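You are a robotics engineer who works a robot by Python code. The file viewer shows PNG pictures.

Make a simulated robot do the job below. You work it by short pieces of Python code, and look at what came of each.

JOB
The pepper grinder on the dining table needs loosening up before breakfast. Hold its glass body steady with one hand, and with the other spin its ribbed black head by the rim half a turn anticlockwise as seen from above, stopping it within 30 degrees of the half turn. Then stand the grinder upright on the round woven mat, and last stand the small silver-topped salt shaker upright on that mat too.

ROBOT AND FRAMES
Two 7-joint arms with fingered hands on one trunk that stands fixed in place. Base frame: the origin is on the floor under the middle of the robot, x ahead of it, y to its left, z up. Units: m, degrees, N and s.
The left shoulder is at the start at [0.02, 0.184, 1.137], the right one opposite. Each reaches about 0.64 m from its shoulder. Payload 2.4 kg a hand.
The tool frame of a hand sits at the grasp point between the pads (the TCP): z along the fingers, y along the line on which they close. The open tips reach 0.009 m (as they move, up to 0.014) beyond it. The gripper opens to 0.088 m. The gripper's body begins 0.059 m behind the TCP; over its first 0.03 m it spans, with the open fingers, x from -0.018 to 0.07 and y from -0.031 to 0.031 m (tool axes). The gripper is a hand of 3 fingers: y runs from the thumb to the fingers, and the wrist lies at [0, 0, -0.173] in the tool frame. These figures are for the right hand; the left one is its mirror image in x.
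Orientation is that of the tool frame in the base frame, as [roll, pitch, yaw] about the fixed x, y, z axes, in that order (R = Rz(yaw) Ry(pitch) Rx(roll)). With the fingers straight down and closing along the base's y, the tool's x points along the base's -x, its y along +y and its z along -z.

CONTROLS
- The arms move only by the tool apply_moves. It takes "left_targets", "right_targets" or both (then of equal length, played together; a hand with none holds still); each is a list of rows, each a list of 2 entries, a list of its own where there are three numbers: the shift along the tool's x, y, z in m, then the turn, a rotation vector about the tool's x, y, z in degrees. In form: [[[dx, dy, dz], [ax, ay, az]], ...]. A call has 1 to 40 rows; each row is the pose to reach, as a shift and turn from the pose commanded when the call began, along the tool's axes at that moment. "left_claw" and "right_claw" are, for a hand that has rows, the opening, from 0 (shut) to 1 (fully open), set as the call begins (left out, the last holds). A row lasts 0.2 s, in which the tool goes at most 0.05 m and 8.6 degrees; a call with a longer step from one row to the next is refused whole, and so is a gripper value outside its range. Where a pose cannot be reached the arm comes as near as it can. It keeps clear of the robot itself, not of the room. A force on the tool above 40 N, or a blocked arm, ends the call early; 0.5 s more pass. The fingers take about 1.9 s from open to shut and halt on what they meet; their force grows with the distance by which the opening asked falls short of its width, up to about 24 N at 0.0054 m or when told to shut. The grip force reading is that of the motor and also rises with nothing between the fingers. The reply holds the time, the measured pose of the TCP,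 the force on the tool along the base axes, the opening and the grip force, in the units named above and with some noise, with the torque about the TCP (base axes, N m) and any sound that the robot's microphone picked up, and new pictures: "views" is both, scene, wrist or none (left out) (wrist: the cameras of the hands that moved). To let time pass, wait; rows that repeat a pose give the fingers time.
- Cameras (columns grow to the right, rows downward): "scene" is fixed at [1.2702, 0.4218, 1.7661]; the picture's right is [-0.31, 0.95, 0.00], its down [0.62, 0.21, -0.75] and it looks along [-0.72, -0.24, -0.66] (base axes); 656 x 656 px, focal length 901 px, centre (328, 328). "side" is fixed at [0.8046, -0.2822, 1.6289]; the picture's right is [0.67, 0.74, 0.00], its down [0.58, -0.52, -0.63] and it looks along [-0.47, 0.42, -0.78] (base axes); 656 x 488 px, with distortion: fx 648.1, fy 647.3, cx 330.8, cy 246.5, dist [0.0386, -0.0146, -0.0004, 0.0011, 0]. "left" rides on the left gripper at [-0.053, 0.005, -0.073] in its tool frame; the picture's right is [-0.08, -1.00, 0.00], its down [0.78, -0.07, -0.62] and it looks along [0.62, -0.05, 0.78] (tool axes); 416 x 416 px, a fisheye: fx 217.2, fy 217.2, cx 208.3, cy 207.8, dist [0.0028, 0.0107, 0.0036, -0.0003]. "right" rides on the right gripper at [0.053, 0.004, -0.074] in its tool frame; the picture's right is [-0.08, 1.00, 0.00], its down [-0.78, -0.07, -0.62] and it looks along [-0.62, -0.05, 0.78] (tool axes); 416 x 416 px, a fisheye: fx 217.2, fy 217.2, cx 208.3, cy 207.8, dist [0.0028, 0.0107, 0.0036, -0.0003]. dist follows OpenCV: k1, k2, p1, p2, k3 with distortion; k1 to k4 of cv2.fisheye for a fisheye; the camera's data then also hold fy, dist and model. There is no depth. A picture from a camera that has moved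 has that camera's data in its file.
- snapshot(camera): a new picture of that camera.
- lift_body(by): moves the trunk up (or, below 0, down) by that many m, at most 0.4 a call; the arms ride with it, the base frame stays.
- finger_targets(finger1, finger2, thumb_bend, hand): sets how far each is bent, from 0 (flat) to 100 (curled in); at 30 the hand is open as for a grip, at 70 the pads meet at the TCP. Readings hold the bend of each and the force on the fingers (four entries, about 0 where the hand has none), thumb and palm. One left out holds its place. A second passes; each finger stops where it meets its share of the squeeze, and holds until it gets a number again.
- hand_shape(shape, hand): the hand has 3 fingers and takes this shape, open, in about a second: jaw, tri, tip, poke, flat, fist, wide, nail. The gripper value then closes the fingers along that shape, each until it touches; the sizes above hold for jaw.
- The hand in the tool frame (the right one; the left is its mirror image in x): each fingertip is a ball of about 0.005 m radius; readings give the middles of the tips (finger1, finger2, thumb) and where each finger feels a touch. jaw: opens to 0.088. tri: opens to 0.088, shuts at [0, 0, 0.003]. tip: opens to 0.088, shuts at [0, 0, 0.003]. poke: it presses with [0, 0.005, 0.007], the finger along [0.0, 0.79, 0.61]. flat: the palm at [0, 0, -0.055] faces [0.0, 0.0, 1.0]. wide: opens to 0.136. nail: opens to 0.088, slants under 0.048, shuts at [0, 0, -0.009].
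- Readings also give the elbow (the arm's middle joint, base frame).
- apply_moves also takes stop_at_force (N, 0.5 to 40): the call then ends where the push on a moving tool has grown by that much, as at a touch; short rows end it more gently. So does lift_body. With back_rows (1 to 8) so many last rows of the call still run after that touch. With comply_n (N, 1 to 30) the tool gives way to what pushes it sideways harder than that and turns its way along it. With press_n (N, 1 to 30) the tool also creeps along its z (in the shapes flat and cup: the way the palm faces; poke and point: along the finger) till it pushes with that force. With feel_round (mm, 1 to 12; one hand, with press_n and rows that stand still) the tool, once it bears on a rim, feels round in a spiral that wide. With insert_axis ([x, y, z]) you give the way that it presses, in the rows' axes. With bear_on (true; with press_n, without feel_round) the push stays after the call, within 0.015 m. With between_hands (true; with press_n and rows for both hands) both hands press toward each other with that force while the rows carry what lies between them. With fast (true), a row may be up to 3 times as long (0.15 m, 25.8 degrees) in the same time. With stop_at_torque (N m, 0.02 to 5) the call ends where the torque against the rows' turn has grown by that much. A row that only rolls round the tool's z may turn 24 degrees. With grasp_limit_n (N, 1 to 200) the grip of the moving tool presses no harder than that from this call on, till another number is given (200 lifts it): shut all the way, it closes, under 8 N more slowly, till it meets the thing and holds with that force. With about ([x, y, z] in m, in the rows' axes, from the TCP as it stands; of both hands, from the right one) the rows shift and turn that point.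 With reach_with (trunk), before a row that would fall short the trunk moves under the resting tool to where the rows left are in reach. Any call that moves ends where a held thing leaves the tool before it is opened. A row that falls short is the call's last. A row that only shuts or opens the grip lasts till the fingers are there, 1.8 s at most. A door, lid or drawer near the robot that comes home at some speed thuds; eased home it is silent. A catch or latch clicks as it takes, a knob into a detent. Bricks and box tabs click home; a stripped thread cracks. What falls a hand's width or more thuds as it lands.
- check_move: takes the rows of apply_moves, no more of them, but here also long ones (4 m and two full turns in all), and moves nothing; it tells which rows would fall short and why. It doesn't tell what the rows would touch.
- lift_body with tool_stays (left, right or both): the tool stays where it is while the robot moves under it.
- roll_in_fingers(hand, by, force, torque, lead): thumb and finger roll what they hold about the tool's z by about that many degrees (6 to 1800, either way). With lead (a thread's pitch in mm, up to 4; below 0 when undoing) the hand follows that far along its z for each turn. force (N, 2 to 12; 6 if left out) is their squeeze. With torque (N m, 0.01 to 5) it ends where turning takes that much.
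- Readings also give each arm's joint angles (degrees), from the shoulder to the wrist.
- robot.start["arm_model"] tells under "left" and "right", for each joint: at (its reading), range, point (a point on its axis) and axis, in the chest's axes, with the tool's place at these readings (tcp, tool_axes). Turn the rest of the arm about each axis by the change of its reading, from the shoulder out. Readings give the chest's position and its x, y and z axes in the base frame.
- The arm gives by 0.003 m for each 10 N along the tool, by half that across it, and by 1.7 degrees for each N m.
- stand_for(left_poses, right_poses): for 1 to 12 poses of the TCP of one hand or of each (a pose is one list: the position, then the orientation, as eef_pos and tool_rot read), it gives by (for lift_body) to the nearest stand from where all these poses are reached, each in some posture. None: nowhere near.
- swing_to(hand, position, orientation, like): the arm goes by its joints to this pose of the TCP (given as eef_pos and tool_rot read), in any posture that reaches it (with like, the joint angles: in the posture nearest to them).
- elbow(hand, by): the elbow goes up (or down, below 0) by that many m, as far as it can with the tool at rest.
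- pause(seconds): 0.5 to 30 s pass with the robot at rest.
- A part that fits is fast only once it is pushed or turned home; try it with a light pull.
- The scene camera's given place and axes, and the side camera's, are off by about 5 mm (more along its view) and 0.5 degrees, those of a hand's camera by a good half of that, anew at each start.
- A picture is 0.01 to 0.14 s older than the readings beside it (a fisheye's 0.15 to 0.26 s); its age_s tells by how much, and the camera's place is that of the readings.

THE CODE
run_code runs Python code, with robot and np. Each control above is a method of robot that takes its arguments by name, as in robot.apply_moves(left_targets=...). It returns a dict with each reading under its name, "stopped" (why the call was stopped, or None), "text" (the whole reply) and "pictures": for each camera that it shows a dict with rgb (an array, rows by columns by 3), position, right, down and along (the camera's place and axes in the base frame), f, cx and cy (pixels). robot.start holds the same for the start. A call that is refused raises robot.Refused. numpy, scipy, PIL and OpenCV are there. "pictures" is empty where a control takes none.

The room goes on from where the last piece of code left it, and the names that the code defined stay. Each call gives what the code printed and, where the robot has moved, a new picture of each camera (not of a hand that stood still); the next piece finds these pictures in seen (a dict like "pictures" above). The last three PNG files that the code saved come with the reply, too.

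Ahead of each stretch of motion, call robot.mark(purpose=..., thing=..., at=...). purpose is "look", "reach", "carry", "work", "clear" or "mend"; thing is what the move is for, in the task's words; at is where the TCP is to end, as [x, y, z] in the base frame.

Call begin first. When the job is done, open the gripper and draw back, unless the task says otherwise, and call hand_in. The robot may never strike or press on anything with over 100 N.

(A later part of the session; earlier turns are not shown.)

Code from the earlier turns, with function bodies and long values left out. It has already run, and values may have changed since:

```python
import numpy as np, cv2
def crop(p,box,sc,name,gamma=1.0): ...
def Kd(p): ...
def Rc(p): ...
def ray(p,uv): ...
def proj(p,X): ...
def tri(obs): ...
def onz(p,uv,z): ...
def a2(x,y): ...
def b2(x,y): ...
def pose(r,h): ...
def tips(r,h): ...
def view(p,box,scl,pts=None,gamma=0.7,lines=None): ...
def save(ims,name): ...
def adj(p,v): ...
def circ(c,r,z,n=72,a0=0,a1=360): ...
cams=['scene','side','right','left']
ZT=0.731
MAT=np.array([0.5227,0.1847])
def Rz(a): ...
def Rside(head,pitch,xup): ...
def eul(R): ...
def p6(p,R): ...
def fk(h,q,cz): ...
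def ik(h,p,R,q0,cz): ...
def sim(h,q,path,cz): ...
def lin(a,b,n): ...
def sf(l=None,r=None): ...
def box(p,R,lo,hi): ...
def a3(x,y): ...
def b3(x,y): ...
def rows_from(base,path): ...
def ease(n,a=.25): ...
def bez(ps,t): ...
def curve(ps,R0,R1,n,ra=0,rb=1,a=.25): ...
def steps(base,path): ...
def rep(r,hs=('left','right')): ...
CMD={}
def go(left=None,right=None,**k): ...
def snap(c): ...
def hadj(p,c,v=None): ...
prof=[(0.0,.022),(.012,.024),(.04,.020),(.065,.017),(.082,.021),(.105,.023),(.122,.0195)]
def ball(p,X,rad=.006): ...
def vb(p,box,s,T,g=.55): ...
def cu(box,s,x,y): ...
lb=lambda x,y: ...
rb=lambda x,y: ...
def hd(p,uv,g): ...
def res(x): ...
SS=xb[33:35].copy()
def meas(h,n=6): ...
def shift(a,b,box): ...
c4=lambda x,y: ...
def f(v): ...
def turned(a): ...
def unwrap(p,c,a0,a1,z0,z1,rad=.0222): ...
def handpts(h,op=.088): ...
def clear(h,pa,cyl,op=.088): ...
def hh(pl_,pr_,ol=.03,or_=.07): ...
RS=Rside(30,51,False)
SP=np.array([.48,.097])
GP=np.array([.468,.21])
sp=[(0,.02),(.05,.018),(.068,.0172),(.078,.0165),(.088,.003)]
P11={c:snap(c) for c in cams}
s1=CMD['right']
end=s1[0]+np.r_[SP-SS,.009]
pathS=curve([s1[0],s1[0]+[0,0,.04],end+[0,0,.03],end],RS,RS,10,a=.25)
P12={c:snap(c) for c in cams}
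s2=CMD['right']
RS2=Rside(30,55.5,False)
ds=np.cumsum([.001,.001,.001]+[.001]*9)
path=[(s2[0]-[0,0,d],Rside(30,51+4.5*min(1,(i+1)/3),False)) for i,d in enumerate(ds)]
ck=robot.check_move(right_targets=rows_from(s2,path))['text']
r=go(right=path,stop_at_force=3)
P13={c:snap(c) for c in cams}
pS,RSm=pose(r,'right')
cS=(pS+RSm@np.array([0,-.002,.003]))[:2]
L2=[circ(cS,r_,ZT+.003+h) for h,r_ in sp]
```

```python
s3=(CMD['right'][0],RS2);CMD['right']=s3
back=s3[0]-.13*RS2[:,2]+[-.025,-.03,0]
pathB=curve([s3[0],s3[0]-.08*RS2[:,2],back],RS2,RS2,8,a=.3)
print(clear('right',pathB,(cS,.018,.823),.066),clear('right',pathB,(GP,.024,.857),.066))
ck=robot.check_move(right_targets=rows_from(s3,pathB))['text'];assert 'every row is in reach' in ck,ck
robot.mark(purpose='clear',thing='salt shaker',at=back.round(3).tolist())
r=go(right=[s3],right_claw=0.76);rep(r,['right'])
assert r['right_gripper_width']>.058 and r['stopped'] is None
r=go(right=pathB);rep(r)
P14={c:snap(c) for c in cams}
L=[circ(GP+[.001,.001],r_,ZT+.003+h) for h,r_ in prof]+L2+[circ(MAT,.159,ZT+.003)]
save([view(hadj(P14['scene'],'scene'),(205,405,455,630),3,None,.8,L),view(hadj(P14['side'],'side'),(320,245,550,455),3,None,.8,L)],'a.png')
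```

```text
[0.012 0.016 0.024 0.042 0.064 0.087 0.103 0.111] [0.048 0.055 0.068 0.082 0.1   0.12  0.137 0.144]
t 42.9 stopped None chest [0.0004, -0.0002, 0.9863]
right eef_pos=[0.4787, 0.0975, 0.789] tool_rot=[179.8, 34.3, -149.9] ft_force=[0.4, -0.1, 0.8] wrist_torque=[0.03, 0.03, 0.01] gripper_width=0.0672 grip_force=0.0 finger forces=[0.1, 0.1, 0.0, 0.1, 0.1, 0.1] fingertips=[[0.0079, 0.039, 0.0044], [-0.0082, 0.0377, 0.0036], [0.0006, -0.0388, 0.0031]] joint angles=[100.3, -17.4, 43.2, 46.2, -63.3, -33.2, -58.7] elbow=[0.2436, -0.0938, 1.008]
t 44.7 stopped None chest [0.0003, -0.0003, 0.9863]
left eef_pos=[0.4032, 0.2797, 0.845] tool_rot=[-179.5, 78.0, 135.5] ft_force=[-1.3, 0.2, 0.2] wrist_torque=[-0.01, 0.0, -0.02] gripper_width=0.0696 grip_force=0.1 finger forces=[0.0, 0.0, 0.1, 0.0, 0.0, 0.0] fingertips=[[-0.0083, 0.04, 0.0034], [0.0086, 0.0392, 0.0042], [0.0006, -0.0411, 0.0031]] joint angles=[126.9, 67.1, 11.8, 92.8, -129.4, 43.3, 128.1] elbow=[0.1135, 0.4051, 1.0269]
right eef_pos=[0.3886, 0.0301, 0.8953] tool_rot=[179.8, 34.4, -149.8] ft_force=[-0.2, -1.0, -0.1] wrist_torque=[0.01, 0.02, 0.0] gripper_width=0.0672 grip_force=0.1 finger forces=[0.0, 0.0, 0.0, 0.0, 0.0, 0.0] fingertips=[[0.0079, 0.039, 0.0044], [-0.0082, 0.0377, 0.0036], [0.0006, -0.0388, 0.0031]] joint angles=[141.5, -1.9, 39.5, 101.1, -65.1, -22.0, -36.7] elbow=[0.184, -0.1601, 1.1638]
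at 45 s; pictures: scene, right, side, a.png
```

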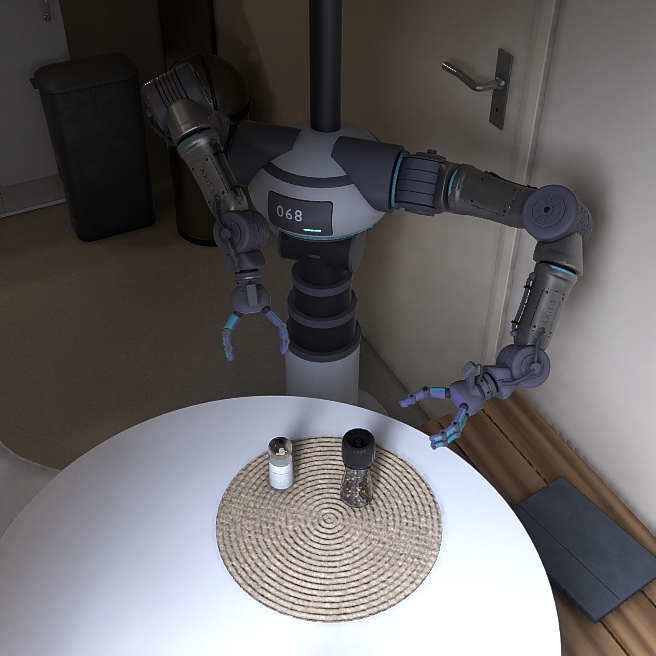

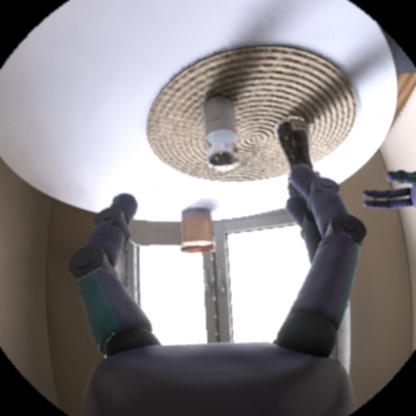

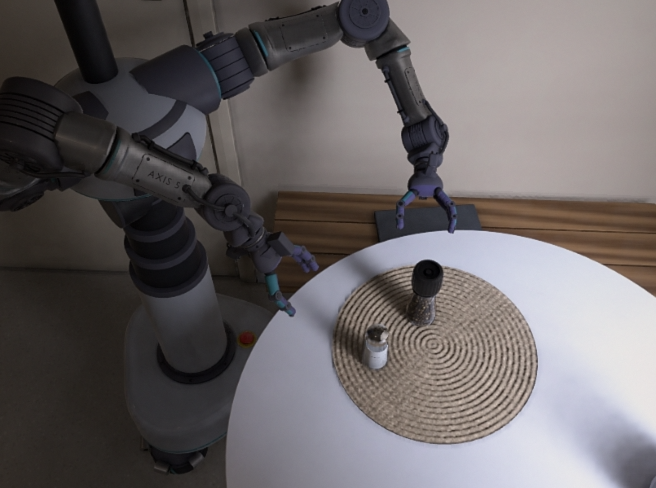

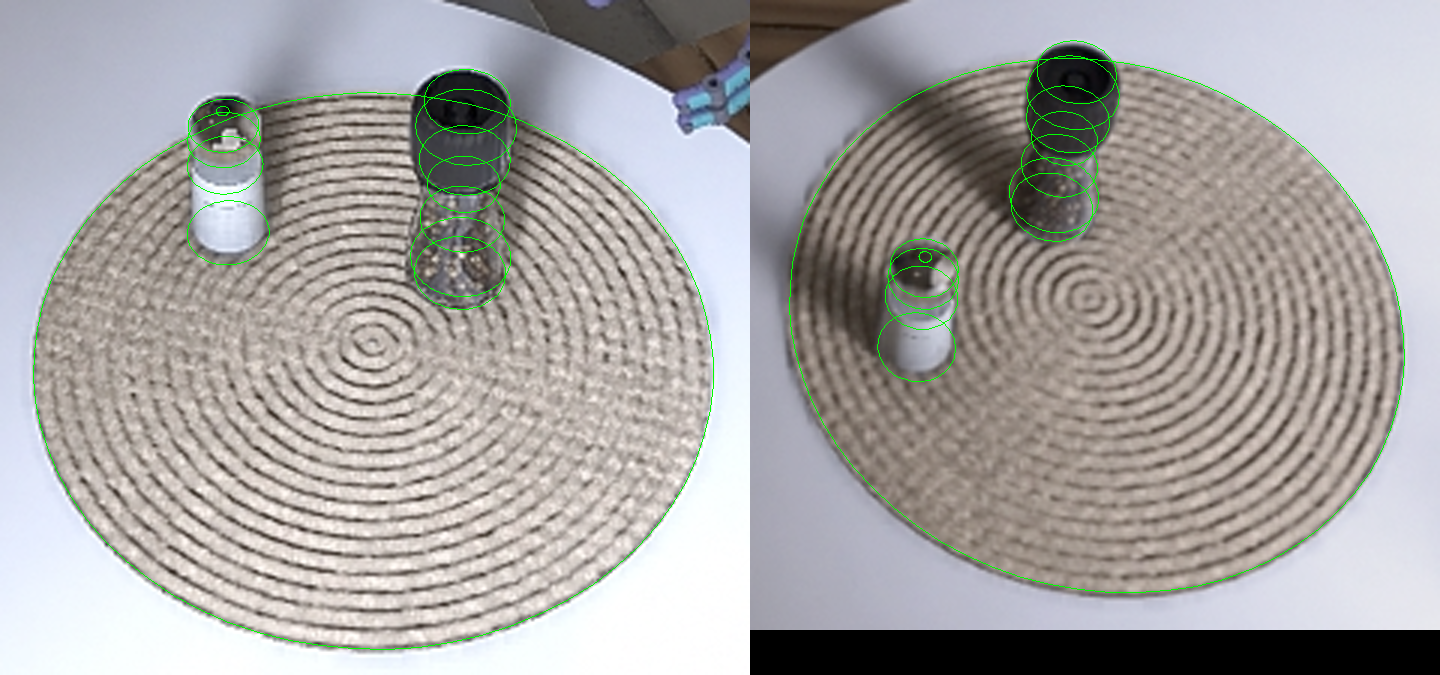

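Request:
hand_in()

```text
Handed in.
```

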